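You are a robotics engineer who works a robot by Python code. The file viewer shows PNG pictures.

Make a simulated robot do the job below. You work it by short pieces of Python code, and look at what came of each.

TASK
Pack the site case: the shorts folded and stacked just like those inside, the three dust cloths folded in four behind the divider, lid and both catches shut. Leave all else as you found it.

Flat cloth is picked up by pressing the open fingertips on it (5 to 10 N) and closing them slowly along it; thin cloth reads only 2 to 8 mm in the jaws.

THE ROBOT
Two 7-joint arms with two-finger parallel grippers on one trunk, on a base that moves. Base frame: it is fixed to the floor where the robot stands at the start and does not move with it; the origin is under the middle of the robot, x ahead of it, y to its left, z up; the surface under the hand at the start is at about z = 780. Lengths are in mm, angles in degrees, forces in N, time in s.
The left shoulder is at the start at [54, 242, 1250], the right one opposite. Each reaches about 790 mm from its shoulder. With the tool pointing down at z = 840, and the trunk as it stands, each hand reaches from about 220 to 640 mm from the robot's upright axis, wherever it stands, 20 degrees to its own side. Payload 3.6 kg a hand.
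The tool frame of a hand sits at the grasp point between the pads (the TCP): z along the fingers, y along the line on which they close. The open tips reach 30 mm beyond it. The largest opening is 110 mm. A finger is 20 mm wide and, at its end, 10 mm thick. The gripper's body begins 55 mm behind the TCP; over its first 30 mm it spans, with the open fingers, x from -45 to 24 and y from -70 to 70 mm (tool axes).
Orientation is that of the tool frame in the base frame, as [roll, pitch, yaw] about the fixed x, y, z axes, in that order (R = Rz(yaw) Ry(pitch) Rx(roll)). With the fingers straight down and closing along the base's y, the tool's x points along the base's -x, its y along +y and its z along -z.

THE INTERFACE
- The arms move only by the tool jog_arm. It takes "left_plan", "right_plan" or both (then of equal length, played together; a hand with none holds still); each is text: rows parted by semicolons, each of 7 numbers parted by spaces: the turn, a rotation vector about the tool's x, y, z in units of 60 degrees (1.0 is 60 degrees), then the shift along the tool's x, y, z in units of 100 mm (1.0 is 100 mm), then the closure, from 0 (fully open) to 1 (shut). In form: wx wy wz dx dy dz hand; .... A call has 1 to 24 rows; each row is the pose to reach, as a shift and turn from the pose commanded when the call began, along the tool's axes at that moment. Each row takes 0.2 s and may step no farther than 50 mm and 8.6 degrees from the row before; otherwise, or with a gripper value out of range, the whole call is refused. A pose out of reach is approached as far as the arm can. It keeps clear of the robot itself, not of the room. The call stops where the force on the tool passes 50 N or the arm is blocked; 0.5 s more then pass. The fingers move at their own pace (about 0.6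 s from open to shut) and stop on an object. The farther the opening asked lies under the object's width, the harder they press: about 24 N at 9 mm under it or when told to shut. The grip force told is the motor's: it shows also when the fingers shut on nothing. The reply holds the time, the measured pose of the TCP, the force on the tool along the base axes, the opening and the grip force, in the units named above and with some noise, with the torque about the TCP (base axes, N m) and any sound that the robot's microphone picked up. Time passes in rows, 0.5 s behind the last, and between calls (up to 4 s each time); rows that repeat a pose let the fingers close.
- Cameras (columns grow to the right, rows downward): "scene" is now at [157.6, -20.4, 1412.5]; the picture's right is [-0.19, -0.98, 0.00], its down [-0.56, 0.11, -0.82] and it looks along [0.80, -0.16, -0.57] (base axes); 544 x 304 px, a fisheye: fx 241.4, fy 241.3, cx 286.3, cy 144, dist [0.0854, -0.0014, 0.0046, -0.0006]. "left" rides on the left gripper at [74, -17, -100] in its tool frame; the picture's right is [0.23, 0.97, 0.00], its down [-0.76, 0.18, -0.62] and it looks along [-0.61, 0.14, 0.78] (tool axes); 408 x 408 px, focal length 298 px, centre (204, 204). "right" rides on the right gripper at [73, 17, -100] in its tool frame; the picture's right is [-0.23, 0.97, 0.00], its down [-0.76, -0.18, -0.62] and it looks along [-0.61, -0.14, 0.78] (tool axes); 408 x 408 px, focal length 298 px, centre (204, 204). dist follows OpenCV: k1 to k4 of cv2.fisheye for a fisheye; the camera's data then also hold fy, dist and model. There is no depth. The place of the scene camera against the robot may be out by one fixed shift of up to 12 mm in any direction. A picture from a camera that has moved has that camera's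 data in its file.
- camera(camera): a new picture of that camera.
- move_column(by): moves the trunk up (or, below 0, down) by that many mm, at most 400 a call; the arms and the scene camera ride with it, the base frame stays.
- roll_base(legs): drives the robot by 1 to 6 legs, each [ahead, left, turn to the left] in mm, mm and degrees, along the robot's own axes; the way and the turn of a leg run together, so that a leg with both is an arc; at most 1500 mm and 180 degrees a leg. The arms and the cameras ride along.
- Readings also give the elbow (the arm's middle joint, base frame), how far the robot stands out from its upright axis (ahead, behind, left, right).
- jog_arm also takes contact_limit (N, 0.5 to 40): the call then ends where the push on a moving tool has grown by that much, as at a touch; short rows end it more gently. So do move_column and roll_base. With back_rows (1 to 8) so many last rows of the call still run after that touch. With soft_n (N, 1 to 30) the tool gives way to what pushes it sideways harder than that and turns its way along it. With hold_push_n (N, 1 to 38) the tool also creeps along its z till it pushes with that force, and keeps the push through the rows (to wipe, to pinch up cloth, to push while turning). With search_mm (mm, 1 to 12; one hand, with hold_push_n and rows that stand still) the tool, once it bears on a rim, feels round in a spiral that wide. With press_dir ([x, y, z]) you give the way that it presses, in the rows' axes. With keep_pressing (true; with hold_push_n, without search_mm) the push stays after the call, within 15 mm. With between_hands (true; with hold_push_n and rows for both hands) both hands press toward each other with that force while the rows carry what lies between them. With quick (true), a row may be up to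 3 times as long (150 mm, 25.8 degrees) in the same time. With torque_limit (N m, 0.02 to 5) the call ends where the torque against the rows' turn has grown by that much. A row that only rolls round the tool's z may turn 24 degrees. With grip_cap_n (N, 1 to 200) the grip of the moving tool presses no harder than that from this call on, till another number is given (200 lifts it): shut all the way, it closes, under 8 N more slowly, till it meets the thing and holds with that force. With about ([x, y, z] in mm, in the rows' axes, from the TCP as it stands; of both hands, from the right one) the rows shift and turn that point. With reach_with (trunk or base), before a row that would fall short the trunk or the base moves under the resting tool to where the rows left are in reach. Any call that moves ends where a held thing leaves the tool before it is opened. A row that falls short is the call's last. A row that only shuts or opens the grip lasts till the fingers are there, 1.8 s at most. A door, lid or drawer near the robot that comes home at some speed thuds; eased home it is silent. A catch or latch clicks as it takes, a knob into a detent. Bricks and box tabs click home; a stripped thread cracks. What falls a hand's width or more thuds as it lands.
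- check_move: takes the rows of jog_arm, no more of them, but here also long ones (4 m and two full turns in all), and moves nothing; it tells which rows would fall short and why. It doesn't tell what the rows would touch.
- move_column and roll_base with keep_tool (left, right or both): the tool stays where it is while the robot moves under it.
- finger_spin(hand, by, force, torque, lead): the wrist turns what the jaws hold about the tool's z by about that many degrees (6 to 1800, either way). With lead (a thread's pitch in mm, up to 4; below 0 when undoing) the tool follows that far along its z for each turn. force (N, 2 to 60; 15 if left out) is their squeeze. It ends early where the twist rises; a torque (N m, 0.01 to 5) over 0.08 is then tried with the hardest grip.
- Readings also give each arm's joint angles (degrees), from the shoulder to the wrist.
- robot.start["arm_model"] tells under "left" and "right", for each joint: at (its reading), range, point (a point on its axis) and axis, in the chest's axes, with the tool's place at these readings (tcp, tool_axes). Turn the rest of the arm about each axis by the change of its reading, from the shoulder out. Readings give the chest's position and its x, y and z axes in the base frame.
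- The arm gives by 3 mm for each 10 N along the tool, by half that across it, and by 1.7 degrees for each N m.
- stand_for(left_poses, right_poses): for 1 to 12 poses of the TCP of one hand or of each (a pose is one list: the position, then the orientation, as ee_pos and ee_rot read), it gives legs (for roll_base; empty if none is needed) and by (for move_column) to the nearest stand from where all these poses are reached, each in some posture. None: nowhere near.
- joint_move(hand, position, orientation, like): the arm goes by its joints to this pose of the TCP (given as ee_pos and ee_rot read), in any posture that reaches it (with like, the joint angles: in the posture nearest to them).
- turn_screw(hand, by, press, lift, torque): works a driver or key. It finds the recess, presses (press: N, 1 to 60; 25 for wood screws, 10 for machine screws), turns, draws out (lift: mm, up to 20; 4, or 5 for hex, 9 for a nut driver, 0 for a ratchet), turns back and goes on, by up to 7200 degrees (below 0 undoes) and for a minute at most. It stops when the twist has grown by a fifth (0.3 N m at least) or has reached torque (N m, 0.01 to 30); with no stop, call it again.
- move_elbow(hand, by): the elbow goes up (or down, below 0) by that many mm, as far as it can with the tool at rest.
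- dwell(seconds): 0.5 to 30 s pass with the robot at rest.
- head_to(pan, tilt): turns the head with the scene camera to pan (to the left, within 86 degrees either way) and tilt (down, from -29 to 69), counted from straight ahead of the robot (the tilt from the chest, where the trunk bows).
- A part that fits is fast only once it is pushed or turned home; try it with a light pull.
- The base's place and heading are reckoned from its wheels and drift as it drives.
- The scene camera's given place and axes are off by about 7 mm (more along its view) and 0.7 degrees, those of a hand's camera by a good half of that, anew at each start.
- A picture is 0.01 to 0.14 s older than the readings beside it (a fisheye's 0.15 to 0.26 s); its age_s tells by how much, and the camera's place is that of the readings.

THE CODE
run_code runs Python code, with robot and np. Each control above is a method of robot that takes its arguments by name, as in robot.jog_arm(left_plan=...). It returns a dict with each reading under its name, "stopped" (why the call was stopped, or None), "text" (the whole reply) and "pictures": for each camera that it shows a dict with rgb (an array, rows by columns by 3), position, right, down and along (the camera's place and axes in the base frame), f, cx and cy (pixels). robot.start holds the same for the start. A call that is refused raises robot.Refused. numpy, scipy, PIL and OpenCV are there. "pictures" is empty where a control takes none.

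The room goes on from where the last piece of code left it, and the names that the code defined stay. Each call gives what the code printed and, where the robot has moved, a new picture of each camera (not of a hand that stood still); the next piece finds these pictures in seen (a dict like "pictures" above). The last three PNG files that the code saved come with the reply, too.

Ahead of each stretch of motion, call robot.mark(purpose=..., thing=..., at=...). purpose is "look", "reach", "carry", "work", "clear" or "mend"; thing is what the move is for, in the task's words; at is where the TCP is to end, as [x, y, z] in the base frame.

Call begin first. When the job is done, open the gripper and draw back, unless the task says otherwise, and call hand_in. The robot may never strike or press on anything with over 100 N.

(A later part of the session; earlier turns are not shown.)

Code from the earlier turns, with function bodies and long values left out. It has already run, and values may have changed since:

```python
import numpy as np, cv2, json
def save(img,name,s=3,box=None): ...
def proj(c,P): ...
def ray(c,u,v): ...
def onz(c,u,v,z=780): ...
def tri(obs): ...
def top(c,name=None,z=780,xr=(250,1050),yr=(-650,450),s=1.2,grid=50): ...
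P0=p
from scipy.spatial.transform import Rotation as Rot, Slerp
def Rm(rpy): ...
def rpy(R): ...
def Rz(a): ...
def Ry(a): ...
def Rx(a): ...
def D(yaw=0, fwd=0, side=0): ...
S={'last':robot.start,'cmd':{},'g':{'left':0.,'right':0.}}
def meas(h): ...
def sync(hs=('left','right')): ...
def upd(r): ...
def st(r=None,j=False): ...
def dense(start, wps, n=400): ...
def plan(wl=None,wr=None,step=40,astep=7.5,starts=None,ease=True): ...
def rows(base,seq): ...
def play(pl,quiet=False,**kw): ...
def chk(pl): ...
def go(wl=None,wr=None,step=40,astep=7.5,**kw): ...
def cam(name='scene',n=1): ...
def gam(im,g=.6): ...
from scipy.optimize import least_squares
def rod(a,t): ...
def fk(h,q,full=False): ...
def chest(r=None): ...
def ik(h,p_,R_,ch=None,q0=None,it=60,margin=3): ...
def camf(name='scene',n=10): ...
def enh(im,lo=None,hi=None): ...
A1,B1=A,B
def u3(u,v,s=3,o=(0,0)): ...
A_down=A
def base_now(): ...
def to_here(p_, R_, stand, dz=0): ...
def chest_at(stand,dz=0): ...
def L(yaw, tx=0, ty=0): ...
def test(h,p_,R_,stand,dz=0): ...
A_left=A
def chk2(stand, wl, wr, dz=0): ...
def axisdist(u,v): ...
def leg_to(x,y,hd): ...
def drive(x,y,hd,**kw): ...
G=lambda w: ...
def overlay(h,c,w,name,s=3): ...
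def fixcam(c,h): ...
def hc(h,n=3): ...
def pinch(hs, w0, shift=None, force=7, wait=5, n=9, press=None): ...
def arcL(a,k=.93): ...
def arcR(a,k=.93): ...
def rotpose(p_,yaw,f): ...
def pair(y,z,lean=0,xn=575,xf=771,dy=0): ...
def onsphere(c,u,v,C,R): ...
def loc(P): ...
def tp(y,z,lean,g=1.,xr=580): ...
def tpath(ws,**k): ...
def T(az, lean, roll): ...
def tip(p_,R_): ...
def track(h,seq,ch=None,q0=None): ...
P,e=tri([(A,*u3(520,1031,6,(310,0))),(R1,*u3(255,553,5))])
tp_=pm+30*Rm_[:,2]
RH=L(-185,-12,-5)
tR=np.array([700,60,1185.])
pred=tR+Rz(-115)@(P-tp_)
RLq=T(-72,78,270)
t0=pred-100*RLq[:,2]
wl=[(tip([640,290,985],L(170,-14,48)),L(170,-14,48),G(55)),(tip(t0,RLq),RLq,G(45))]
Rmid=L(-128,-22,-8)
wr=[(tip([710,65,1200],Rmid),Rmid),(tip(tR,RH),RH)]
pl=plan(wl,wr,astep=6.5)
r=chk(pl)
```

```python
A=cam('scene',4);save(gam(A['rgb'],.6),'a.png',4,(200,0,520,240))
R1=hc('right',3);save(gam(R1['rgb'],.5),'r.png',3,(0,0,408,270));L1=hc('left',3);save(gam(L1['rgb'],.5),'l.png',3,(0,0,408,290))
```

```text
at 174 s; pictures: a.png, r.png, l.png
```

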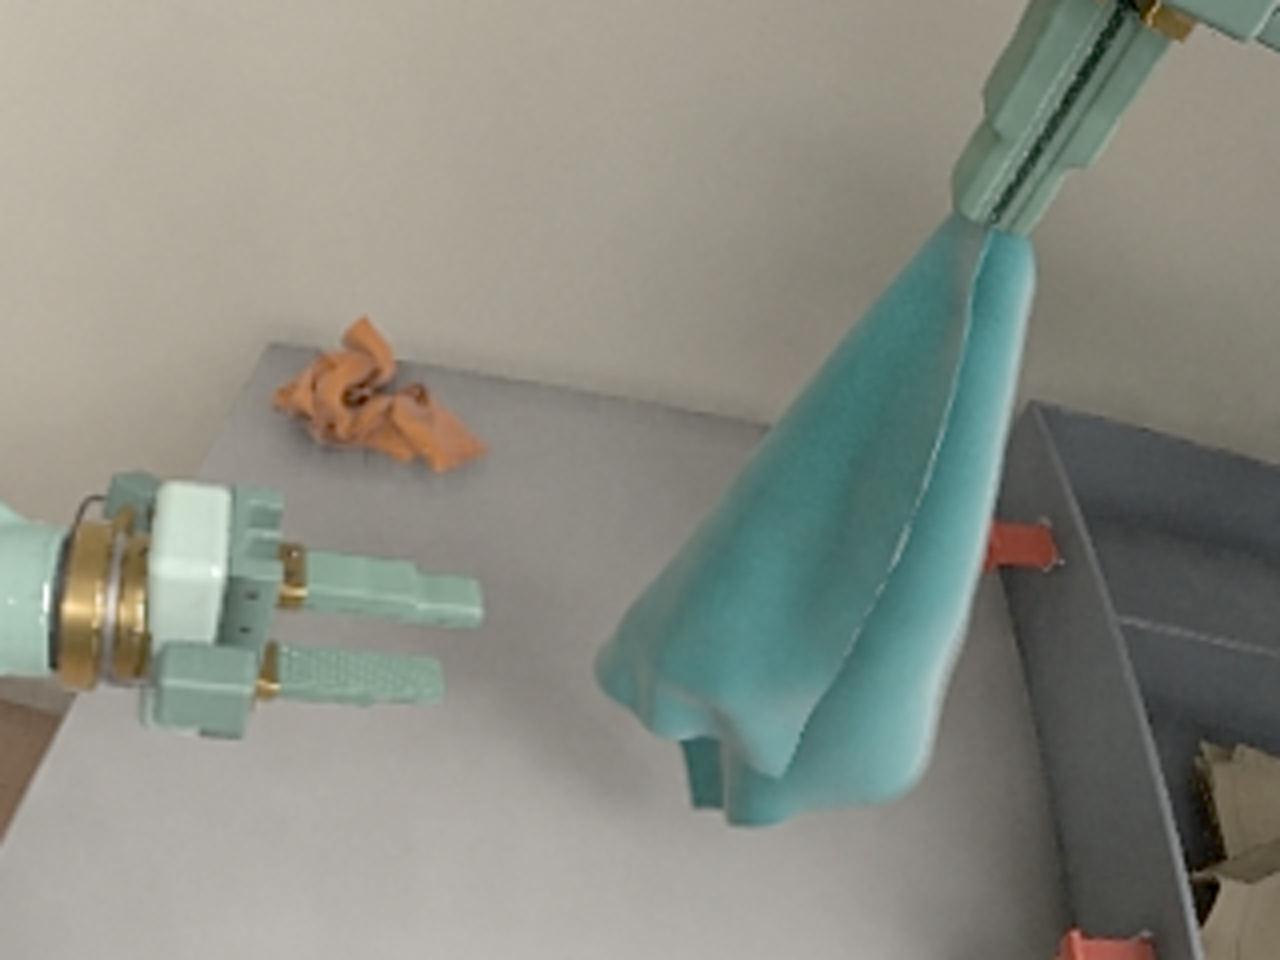

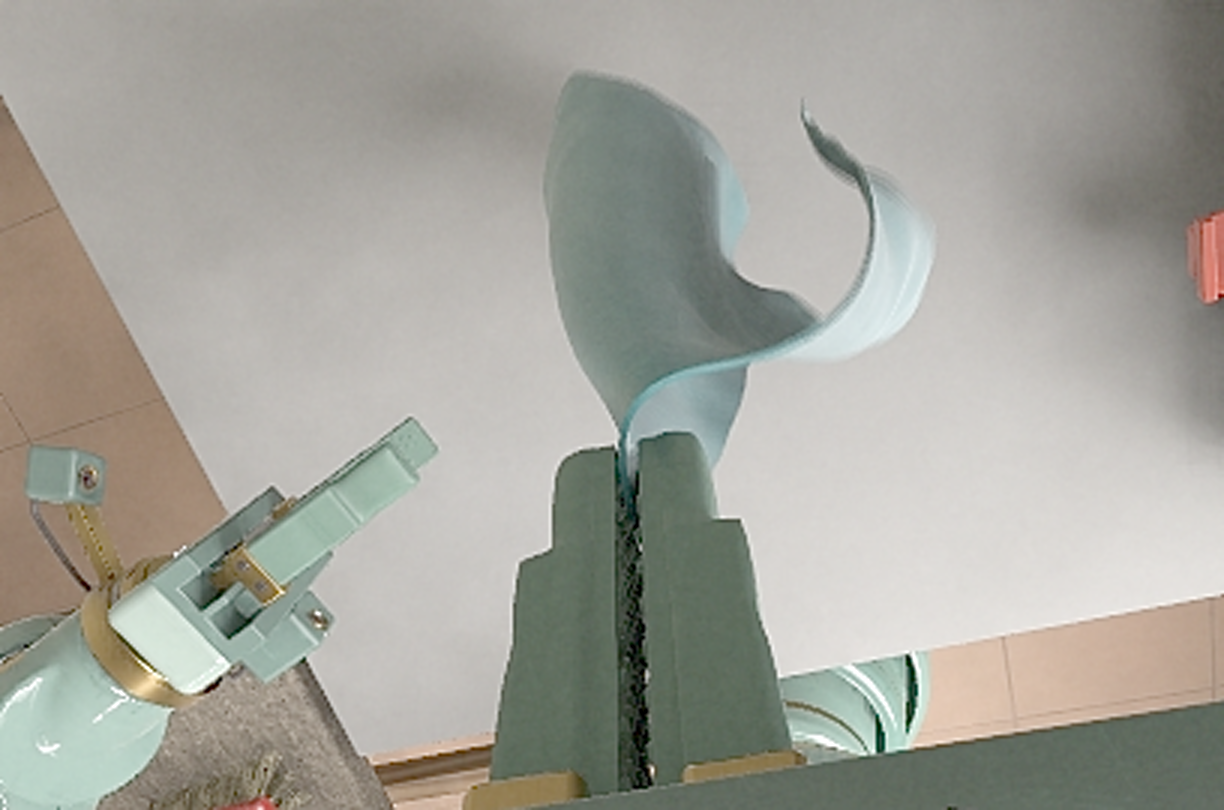

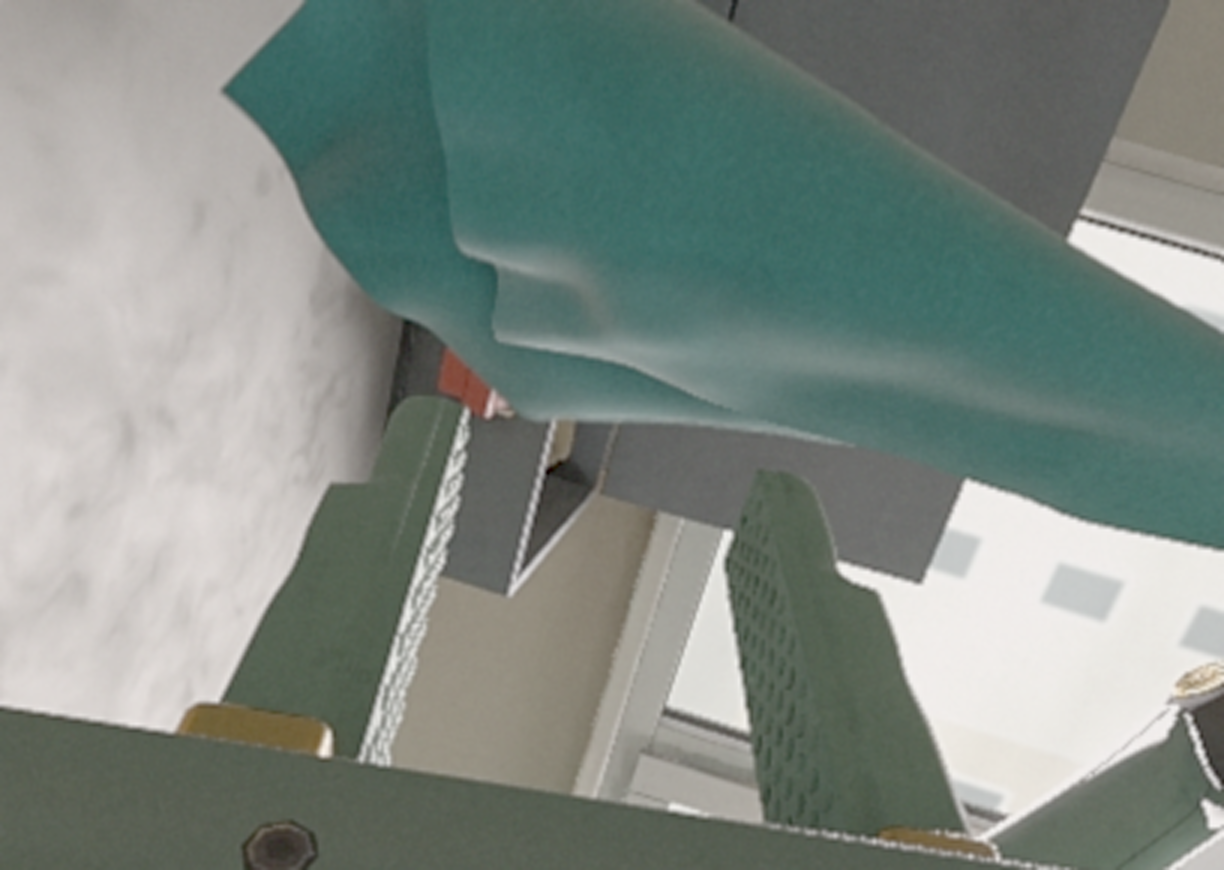

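```python
def ptool(h,v): p_,R_=meas(h);return p_+R_@np.array(v,float)
w=46.2
for v in ([10,w/2+5,30],[-10,w/2+5,30],[10,-w/2-5,30],[-10,-w/2-5,30]):
    Pq=ptool('left',v);print(v,Pq.round(),((proj(A,Pq)-[200,0]+.5)*4).round(),((proj(R1,Pq)+.5)*3).round())
Pq=ptool('right',[-10,0,30]);print(Pq.round(),((proj(A,Pq)-[200,0]+.5)*4).round())
for nm,a,b in (('corner',(783,775),(495,340)),('b1',(718,740),(497,265)),('b2',(665,738),(458,245)),('edge',(840,665),(700,398))):
    P,e=tri([(A,*u3(*a,4,(200,0))),(L1,*u3(*b))]);print(nm,P.round(),e,np.linalg.norm(P-ptool('right',[0,0,30])).round())
P,e=tri([(A,*u3(697,808,4,(200,0))),(L1,*u3(224,90))]);print('diag',P.round(),e,np.linalg.norm(P-ptool('right',[0,0,30])).round())
```

```text
[10, 28.1, 30] [679. 191. 992.] [474. 599.] [407. 448.]
[-10, 28.1, 30] [660. 185. 992.] [480. 636.] [438. 488.]
[10, -28.1, 30] [676. 202. 937.] [437. 676.] [431. 425.]
[-10, -28.1, 30] [656. 196. 937.] [441. 711.] [458. 460.]
[ 690.   60. 1182.] [955. 251.]
corner [676.  27. 906.] [array([-1.5,  3.2]), array([ 5.5, -4.1])] 281.0
b1 [696.  59. 905.] [array([-0.3,  0.7]), array([ 1.3, -1. ])] 279.0
b2 [697.  84. 899.] [array([ 0.1, -0.1]), array([-0.3,  0.2])] 287.0
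edge [681.  28. 982.] [array([-1.8,  6.2]), array([ 9.8, -5.8])] 206.0
diag [720.  41. 803.] [array([ 0.1, -0.1]), array([-0.2,  0.1])] 382.0
at 174 s; pictures: none, as the robot has not moved
```

```python
K=dict(hemL=(416,430,783),hemLi=(416,142,783),hemRi=(416,73,783),hemR=(418,-213,783),crotch=(602,107,783),tabNL=(400,432,780),waistR=(897,-86,786))
obs=[]
def add(c,hd,d):
    for k,uv in d.items(): obs.append((c,hd,np.array(K[k],float),np.array(u3(*uv)),1.0))
add(P0['scene'],0,dict(hemL=(329,897),hemLi=(619,887),hemRi=(700,876),hemR=(1015,812),crotch=(662,707),waistR=(802,493)))
add(A1,0,dict(tabNL=(316,765),hemL=(322,753),hemLi=(602,707),hemRi=(679,690),hemR=(982,615),waistR=(759,317),crotch=(626,530)))
add(A_down,0,dict(tabNL=(418,375),hemL=(432,362),hemLi=(707,351),hemRi=(779,351),hemR=(1093,345),crotch=(753,188)))
add(A_left,0,dict(tabNL=(775,538),hemL=(794,530),hemLi=(1021,691),hemRi=(1084,740),crotch=(1146,580),waistR=(1384,493)))
for v,uv in (([10,w/2+5,30],(478,580)),([-10,w/2+5,30],(484,626)),([10,-w/2-5,30],(440,658)),([-10,-w/2-5,30],(442,698))):
    obs.append((A,8.4,ptool('left',v),np.array(u3(*uv,4,(200,0))),1.3))
obs.append((A,8.4,ptool('right',[-10,0,30]),np.array(u3(992,226,4,(200,0))),2.))
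def corr(c,x,hd):
    c=dict(c);M=np.array([c['right'],c['down'],c['along']]).T
    c['position']=np.array(c['position'])+M@x[:3]+Rz(hd)@x[6:9];M=M@Rot.from_rotvec(np.radians(x[3:6])).as_matrix()
    c['right'],c['down'],c['along']=M.T;return c
def res(x): return np.r_[np.concatenate([(proj(corr(c,x,hd),P)-uv)/s for c,hd,P,uv,s in obs]),x[:3]/7,x[3:6]/.7,x[6:9]/6]
sol=least_squares(res,np.zeros(9));XS=sol.x;print(XS.round(2));print(np.abs(res(np.zeros(9))[:-9]).mean(),np.abs(sol.fun[:-9]).mean(),sol.fun[-19:-9].round(1))
def sc(n=4): return corr(cam('scene',n),XS,base_now()[1])
A=corr(A,XS,8.4)
for nm,a,b in (('corner',(783,775),(495,340)),('b1',(718,740),(497,265)),('b2',(665,738),(458,245)),('diag',(697,808),(224,90))):
    P,e=tri([(A,*u3(*a,4,(200,0))),(L1,*u3(*b))]);print(nm,P.round(),e,np.linalg.norm(P-ptool('right',[0,0,30])).round())
```

```text
[-2.    1.29  5.67 -0.36 -0.34  0.55 -1.64 -2.82  0.66]
1.698400065379913 0.7244427147172915 [ 0.3  1.2  0.2 -0.6  0.6  1.1  1.   0.2 -3.6  0.1]
corner [674.  30. 904.] [array([-0.6,  1.5]), array([ 2.4, -1.9])] 283.0
b1 [693.  62. 903.] [array([ 0.5, -1.1]), array([-2.1,  1.6])] 281.0
b2 [694.  87. 897.] [array([ 0.8, -1.8]), array([-3.9,  3.1])] 289.0
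diag [717.  44. 802.] [array([ 0.9, -1.7]), array([-3.7,  3.1])] 383.0
at 174 s; pictures: none, as the robot has not moved
```

```python
tp_=ptool('right',[0,0,30])
Pc=onsphere(R1,*u3(803,100),tp_,275);print(Pc.round())
for uv,d in (((820,150),278),((855,178),282),((905,190),290),((935,240),300)): print(onsphere(R1,*u3(*uv),tp_,d).round())
save(gam(hc('right',3)['rgb'],.5),'r.png',8,(220,10,340,150))
```

```text
[753.  14. 918.]
[734.  11. 912.]
[720.  -1. 909.]
[709. -20. 905.]
[686. -29. 898.]
at 178 s; pictures: r.png
```

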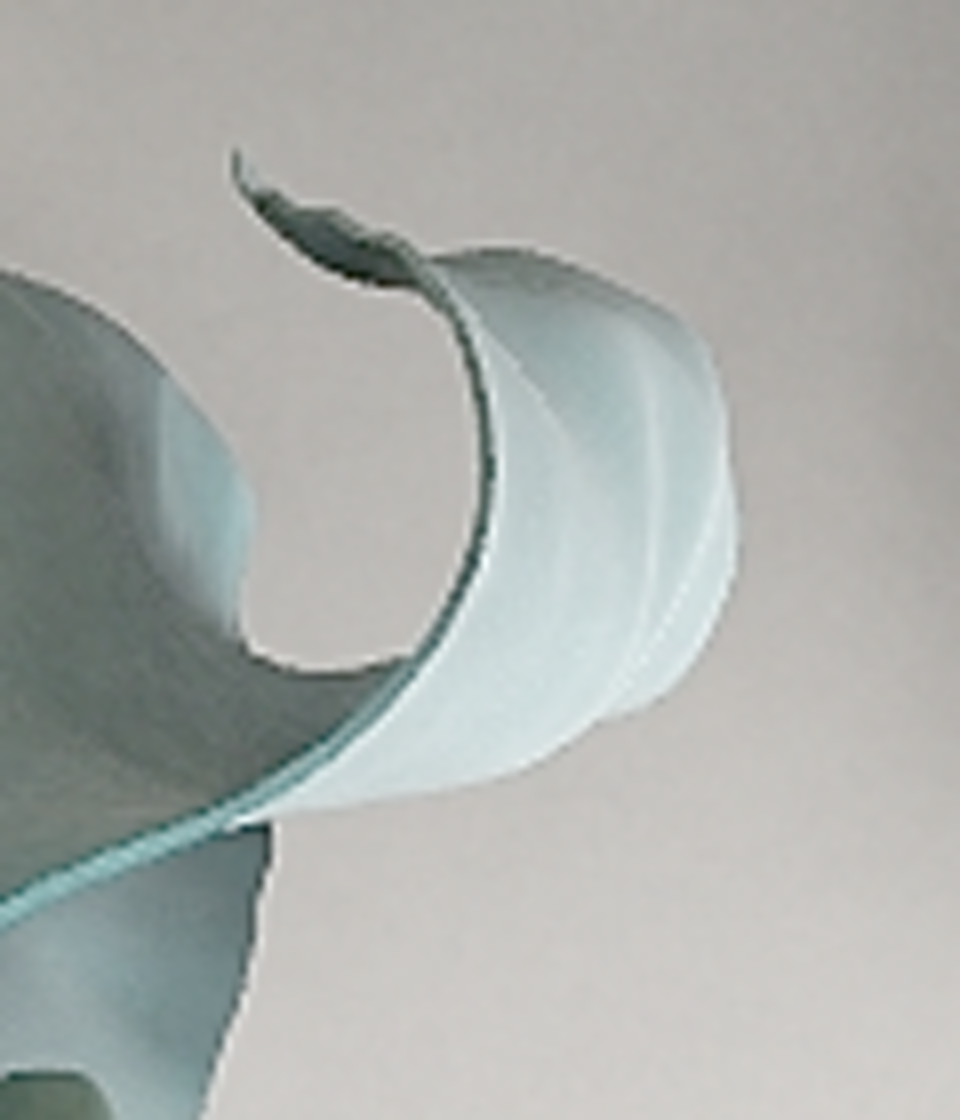

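```python
RH2=Rz(88)@RH;tR2=np.array([690,50,1190.])
pred=tR2+Rz(88)@(Pc-tp_);print(pred)
RLq=T(-74,80,180);t0=pred-85*RLq[:,2]+[0,0,8]
pl=plan([(tip(t0,RLq),RLq,G(45))],[(tip(tR2,RH2),RH2)],astep=5.5);r=chk(pl)
if 'short' not in r['text']:
    robot.mark(purpose='reach',thing='teal dust cloth',at=tip(pred,RLq).round().tolist())
    play(pl,quiet=True);st(j=True)
```

```text
[736.99101773 101.21270373 923.88240649]
18 rows: every row is in reach
t 181.6 stopped: None
  left [705.3, 210.5, 951.8] [-179.7, -79.8, -74.2] F [2.2, -1.2, -2.0] w 46.2 gf 0.0 ([46.4, 35.4, -52.1, 103.2, -81.1, 43.1, -71.7], [423.9, 565.0, 961.1])
  right [692.5, 41.9, 1218.8] [-174.0, -11.7, 82.5] F [-0.2, 0.0, 0.0] w 2.0 gf 23.6 ([142.8, 38.5, -104.7, 95.6, -82.0, 110.5, -53.9], [562.0, -240.7, 1337.9])
at 182 s; pictures: scene, right, left
```

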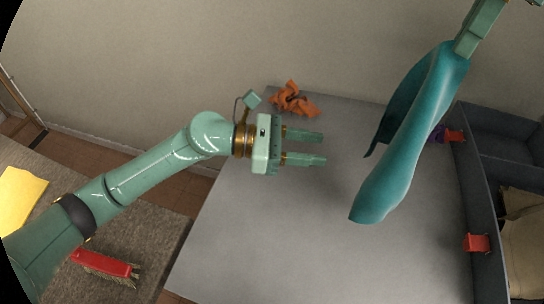

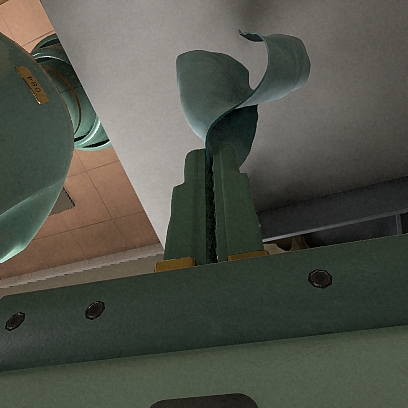

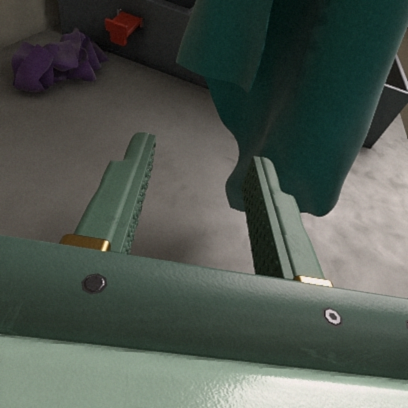

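```python
A=sc(4);save(gam(A['rgb'],.6),'a.png',4,(200,0,520,240))
R1=hc('right',3);save(gam(R1['rgb'],.5),'r.png',3,(0,0,408,270));L1=hc('left',3);save(gam(L1['rgb'],.5),'l.png',3,(0,0,408,290))
for c in (A,R1,L1): print(proj(c,pred).round())
```

```text
[364. 156.]
[264.  32.]
[198. 112.]
at 184 s; pictures: a.png, r.png, l.png
```

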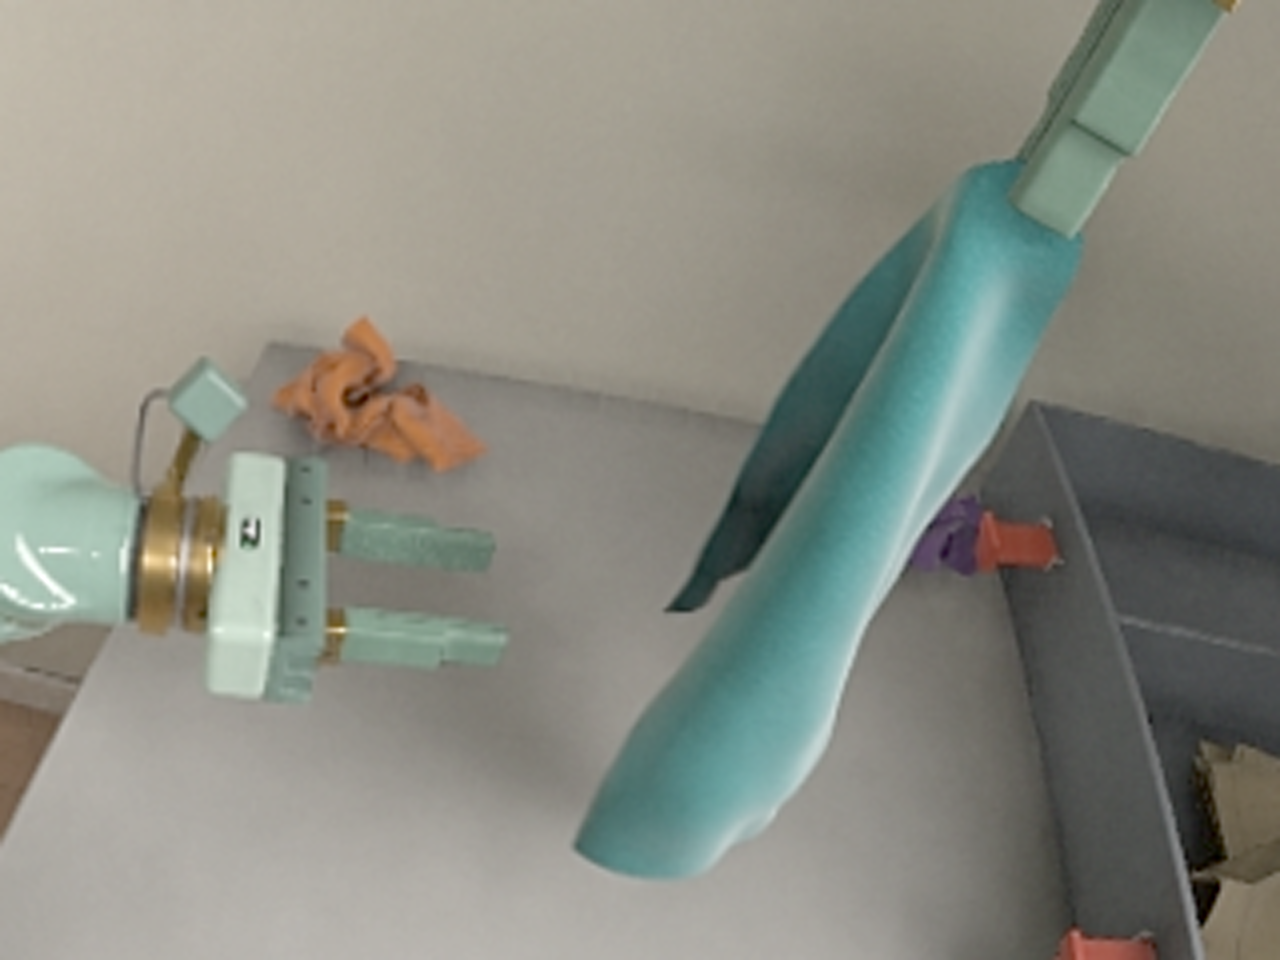

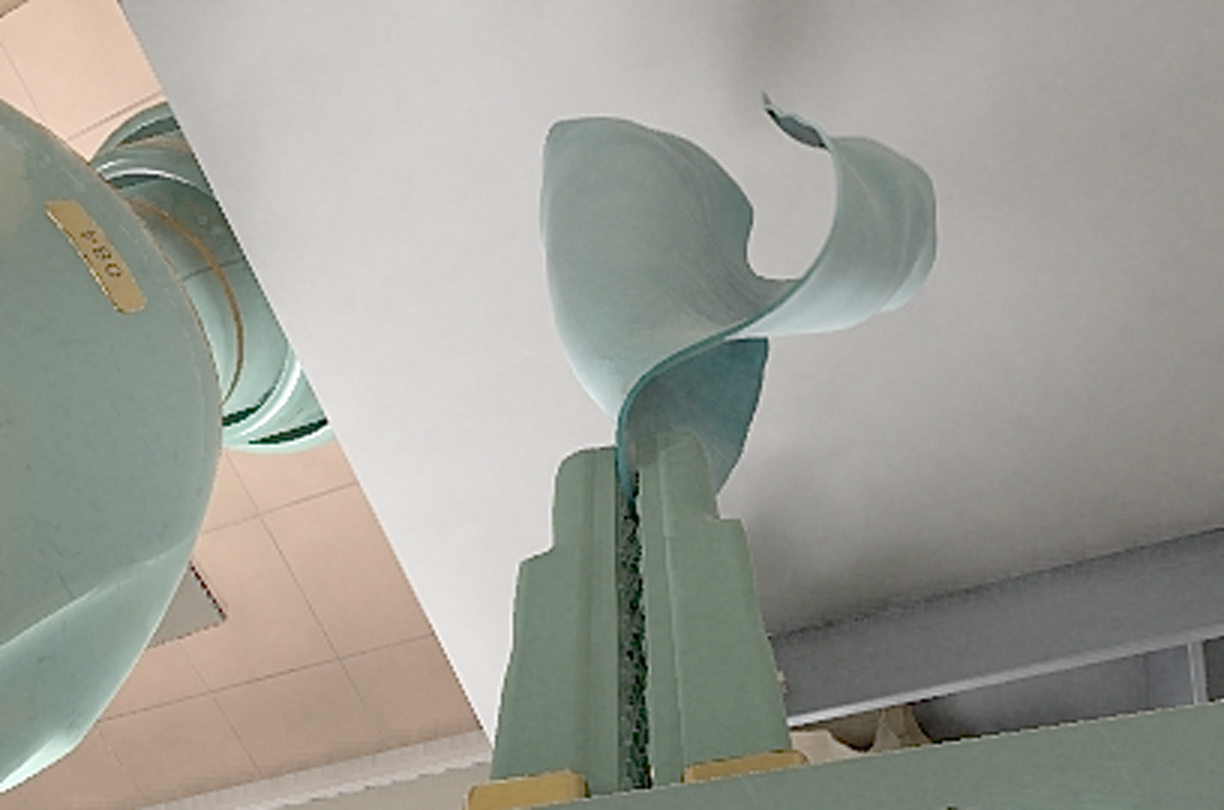

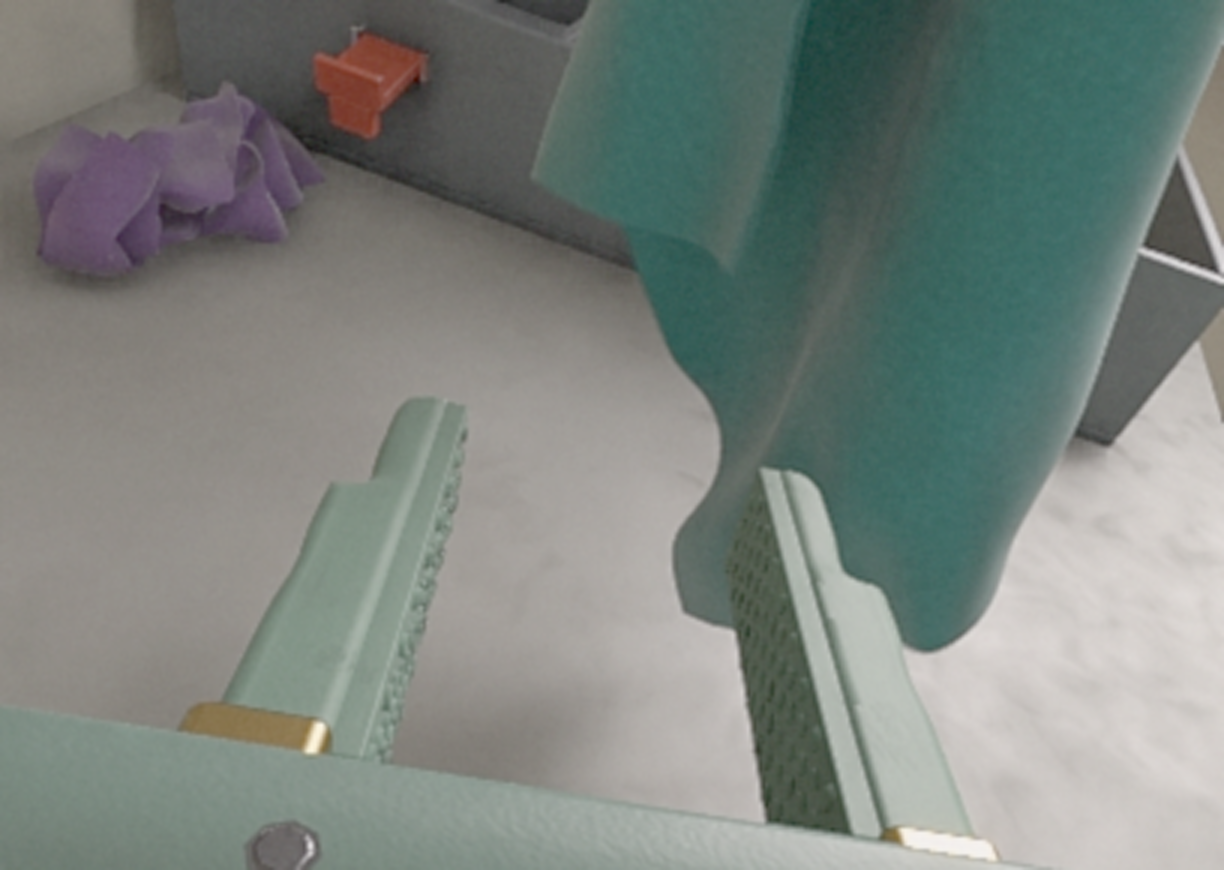

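```python
a=(A,*u3(666,611,4,(200,0)));l=(L1,*u3(532,178));rr=(R1,*u3(763,93))
for o in ([a,l,rr],[a,l],[l,rr],[a,rr]):
    P,e=tri(o);print(P.round(),e,np.linalg.norm(P-ptool('right',[0,0,30])).round())
print(tri([(A,*u3(703,606,4,(200,0))),(L1,*u3(625,225))]),tri([(A,*u3(750,565,4,(200,0))),(L1,*u3(730,272))]))
L_catch=L1
```

```text
[738. 105. 952.] [array([-0.4, -5.6]), array([27.4, 19.2]), array([10.6, -4.4])] 249.0
[750.  99. 944.] [array([ 2., -7.]), array([11.2, 19.9])] 258.0
[741. 109. 961.] [array([24.1,  6.2]), array([ 12.8, -10.4])] 242.0
[726. 104. 949.] [array([-0.5, -0.2]), array([0. , 1.2])] 249.0
(array([739.59852509,  83.56912879, 944.11827204]), [array([ 0.1, -0.4]), array([0.5, 1. ])]) (array([726.18472927,  76.41534622, 959.85561743]), [array([-6.1, 10.5]), array([ -8.8, -32.9])])
at 184 s; pictures: none, as the robot has not moved
```

```python
print((proj(L1,[726,104,949])+.5)*3)
P,e=tri([a,(L1,*u3(730,272)),rr]);print(P.round(),e,np.linalg.norm(P-ptool('right',[0,0,30])).round())
save(enh(hc('left',8)['rgb'][0:130,150:310],10,110),'l.png',7)
```

```text
[661.24413403 263.63816469]
[719. 105. 954.] [array([-0.4,  0.8]), array([-11. ,  -6.1]), array([-6.3,  3. ])] 244.0
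at 185 s; pictures: l.png
```

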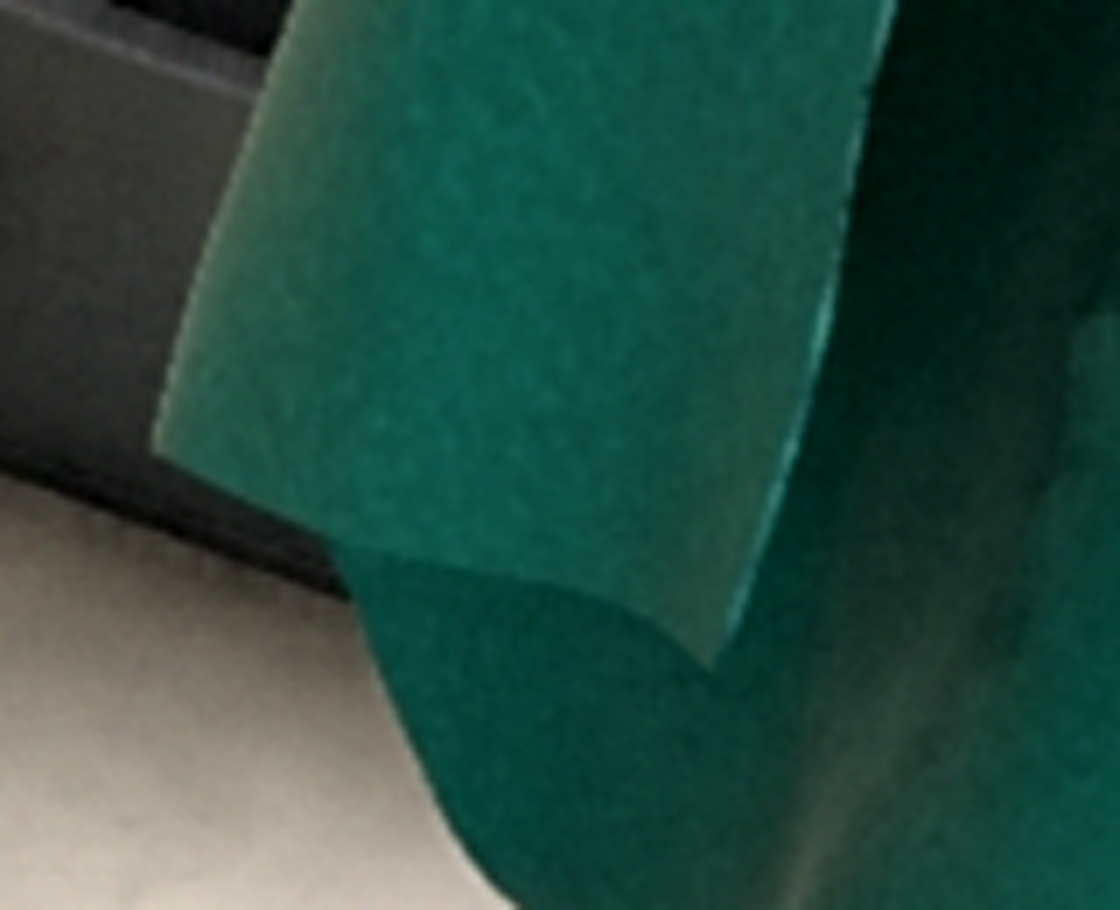

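```python
import inspect
st()
```

```text
t 181.6 stopped: None
  left [705.3, 210.5, 951.8] [-179.7, -79.8, -74.2] F [2.2, -1.2, -2.0] w 46.2 gf 0.0 
  right [692.5, 41.9, 1218.8] [-174.0, -11.7, 82.5] F [-0.2, 0.0, 0.0] w 2.0 gf 23.6
at 185 s; pictures: none, as the robot has not moved
```

```python
cs=sc(4); cl=hc('left',3); cr=hc('right',3)
save(cs['rgb'],'a.png',2.5); save(cl['rgb'],'b.png',2.2); save(cr['rgb'],'c.png',2.2)
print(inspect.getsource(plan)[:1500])
print(S['last'].keys())
```

```text
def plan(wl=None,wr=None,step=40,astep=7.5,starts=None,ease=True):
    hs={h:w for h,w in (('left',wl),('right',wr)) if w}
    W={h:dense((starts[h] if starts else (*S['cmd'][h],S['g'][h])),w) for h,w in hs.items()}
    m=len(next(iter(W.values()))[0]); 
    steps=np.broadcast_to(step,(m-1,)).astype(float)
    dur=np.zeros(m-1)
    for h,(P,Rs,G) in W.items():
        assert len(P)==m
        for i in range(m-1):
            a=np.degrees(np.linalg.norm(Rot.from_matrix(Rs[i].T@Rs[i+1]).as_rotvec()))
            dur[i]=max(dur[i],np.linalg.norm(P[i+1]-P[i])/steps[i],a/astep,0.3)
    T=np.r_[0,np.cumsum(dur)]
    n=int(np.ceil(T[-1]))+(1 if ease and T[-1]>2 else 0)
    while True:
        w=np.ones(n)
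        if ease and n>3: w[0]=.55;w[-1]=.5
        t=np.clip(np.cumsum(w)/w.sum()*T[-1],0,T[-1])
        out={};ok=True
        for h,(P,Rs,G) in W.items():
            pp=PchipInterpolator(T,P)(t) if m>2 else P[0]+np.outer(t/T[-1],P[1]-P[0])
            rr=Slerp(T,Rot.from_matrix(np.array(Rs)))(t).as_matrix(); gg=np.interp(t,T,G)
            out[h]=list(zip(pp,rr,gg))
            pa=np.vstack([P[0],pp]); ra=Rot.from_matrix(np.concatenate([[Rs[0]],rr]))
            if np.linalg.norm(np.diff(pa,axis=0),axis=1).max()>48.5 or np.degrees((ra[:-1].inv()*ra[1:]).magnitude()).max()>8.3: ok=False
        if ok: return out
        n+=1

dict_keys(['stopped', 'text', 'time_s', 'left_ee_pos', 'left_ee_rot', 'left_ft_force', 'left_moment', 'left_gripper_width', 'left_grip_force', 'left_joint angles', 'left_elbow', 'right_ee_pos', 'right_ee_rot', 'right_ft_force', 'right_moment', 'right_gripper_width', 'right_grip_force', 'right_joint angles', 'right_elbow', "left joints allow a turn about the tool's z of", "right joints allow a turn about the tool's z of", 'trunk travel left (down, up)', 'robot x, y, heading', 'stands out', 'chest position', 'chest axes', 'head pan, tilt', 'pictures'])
at 185 s; pictures: a.png, b.png, c.png
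```

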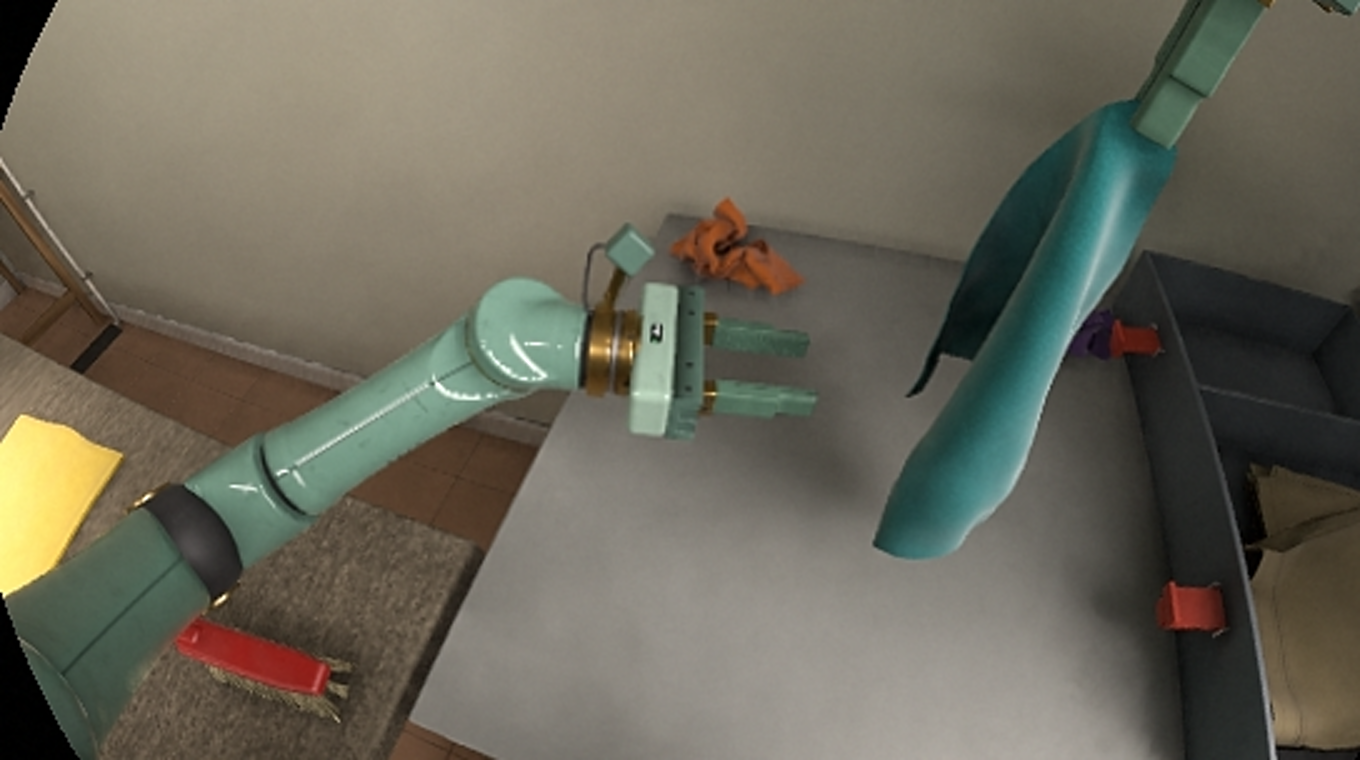

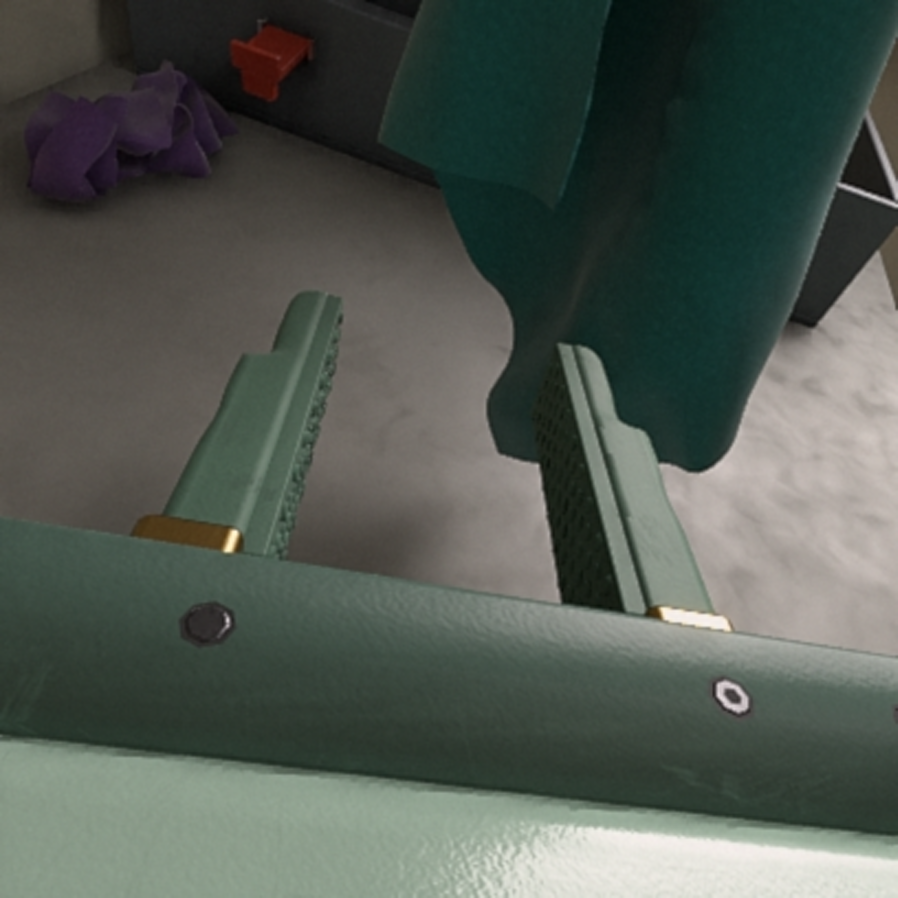

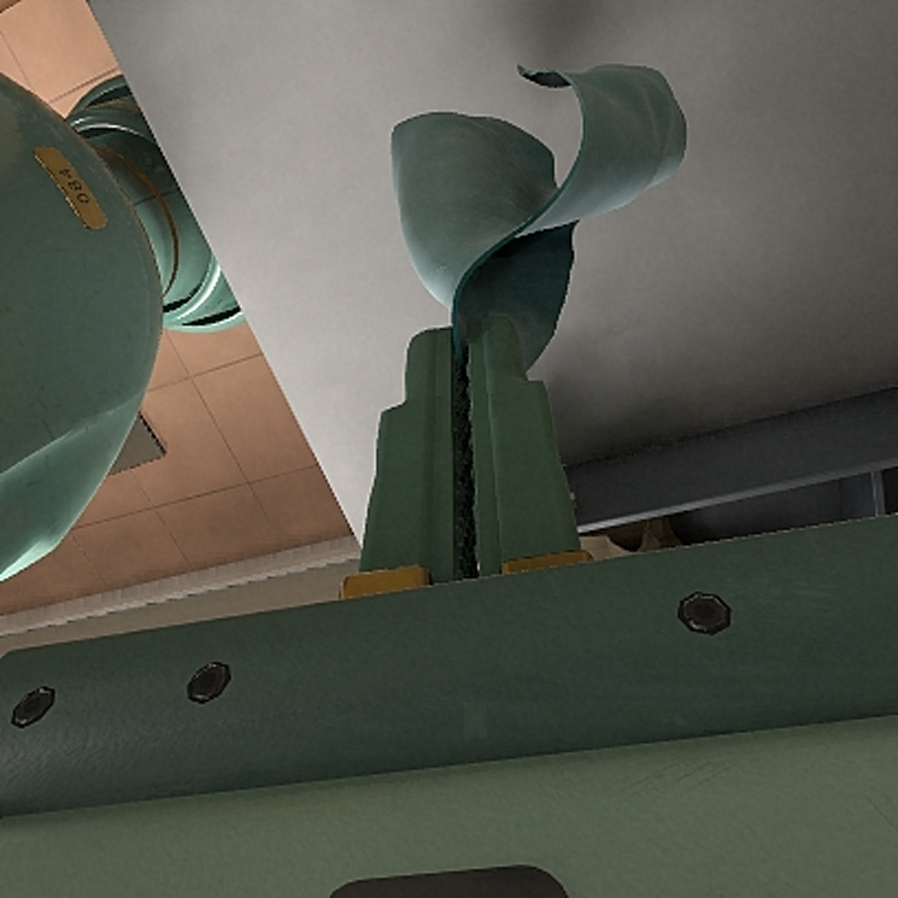

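```python
o=[(cs,*u3(906,397,2.5)),(cr,*u3(518,66,2.2)),(cl,*u3(556,207,2.2))]
print(tri(o)); print(tri(o[:2])); print(tri(o[1:])); print(tri([o[0],o[2]]))
# other lower point of flap
print(tri([(cs,*u3(940,353,2.5)),(cl,*u3(380,141,2.2))]))
print(tri([(cs,*u3(975,360,2.5)),(cl,*u3(380,141,2.2))]))
pL,RL=meas('left'); print(pL,RL.round(2), ptool('left',[0,0,30]))
# check scene-cam projection of left fingertips
for v in ([0,23,30],[0,-23,30]): print(proj(cs,ptool('left',v))*2.5, proj(cl,ptool('left',v))*2.2)
print(proj(cs,ptool('right',[0,0,30]))*2.5)
save(cs['rgb'],'a.png',8,(300,90,440,230)); save(gam(cl['rgb']) if True else 0,'b.png',5,(140,0,340,170))
```

```text
(array([704.80438401, 111.44411427, 955.37124964]), [array([-0.3, -0.8]), array([-1.7,  2.1]), array([-2.3,  1. ])])
(array([706.57486157, 111.52364047, 951.50115291]), [array([-0.7, -0.3]), array([0.1, 1.5])])
(array([705.39935899, 112.51911705, 956.83565601]), [array([-1.5,  0.8]), array([-2.7, -0.8])])
(array([703.29956582, 110.66594328, 955.7519309 ]), [array([ 0.1, -0.3]), array([0.4, 0.8])])
(array([768.09188187,  83.84751751, 942.84566605]), [array([-0.,  0.]), array([-0. , -0.2])])
(array([780.65101708,  49.80361127, 928.15507237]), [array([-0.3,  0.9]), array([-1.1, -2.4])])
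[705.3 210.5 951.8] [[ 0.05 -0.96  0.27]
 [-0.17 -0.28 -0.95]
 [ 0.98 -0.   -0.18]] [713.49034466 182.13283723 946.48753061]
[815.81005064 397.52276521] [535.37375876 380.09223108]
[809.59833843 351.99892051] [338.67356669 340.03400051]
[1128.56368851  132.14186285]
at 185 s; pictures: a.png, b.png
```

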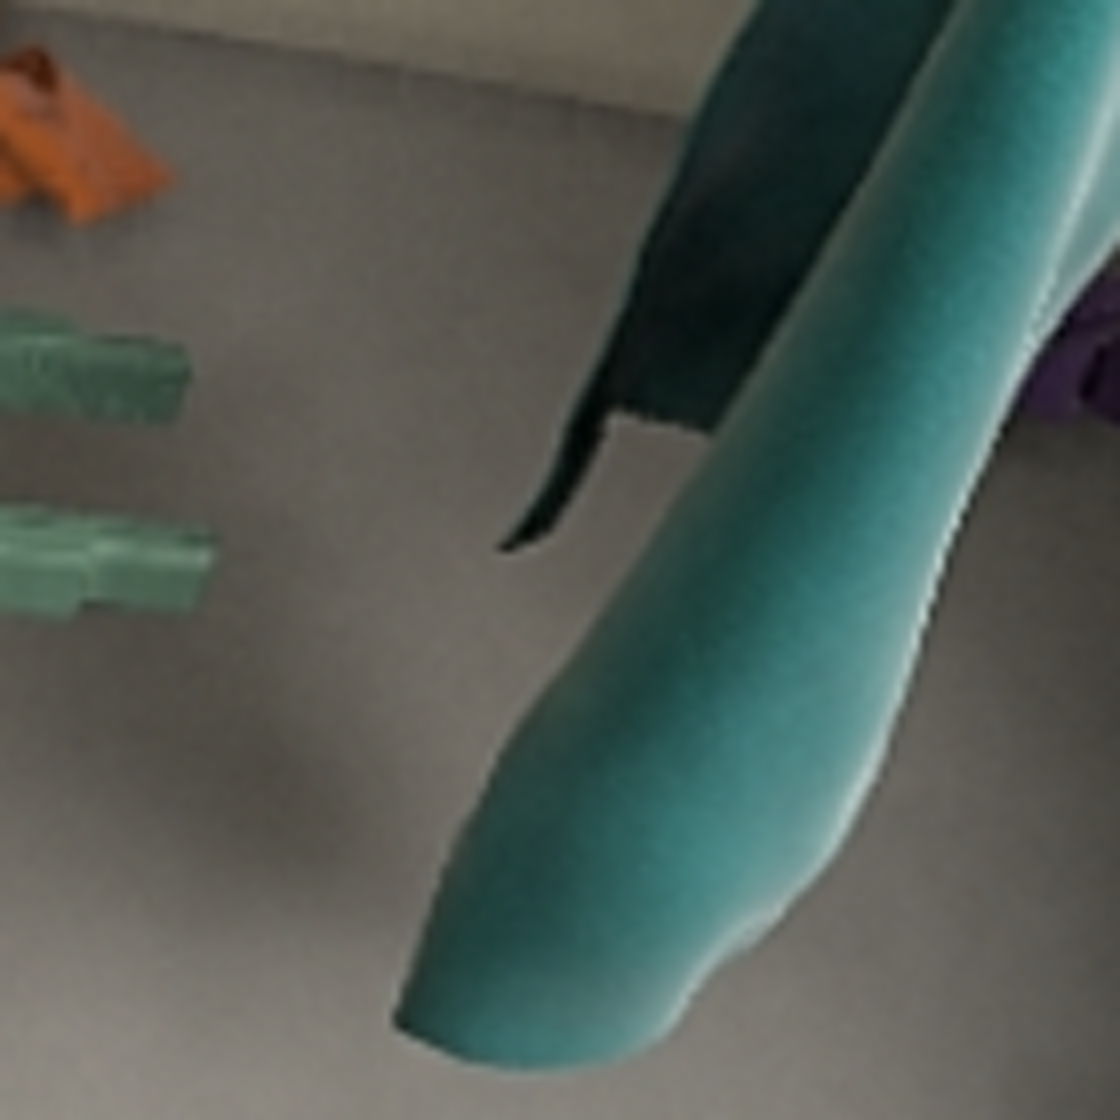

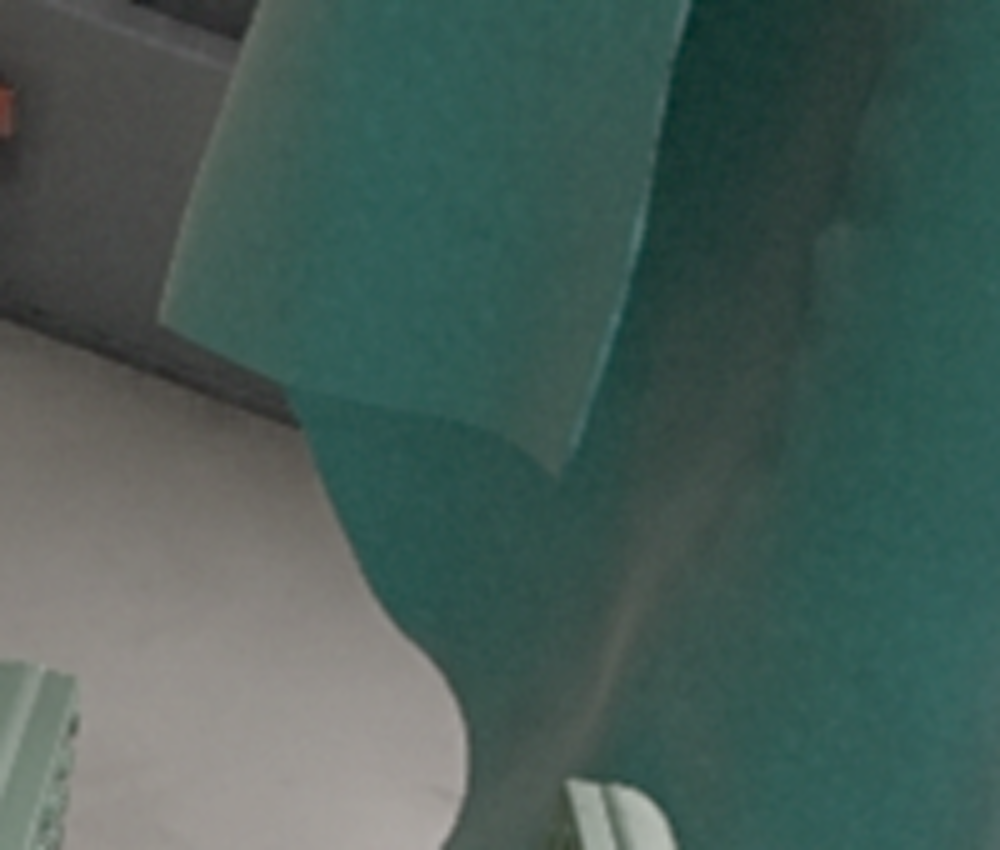

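```python
save(cr['rgb'],'c.png',7,(200,10,330,130))
for u,v in [(518,66),(530,78),(545,83),(570,86),(600,66),(650,68),(680,110)]:
    print((u,v),onz(cr,*u3(u,v,2.2),952).round())
for az in (-74,-65,-55,-45):
    R_=T(az,80,180); d=np.array([np.cos(np.radians(az)),np.sin(np.radians(az)),0])
    p_=tip(np.array([705,111,963.])+20*d,R_)
    print(az,test('left',p_,R_,(227.7,127.6,8.4)))
print(S['last']['left_joint angles'],S['last']['right_joint angles'])
```

```text
(518, 66) [707. 113. 952.]
(530, 78) [711. 106. 952.]
(545, 83) [717. 101. 952.]
(570, 86) [729.  96. 952.]
(600, 66) [745.  99. 952.]
(650, 68) [767.  90. 952.]
(680, 110) [777.  68. 952.]
-74 e0/0 reach 418 q[55, 26, -64, 103, -94, 32, -50] wrist[403, 109, -101] elbow[470, 524, 967]
-65 e0/0 reach 395 q[51, 26, -63, 109, -124, 27, -20] wrist[373, 102, -106] elbow[458, 524, 955]
-55 e0/0 reach 373 q[42, 22, -56, 115, -154, 36, -3] wrist[342, 90, -111] elbow[430, 498, 920]
-45 e12/2 reach 363 q[11, -9, -25, 117, -161, 62, -52] wrist[319, 83, -128] elbow[317, 324, 859]
[46.4, 35.4, -52.1, 103.2, -81.1, 43.1, -71.7] [142.8, 38.5, -104.7, 95.6, -82.0, 110.5, -53.9]
at 185 s; pictures: c.png
```

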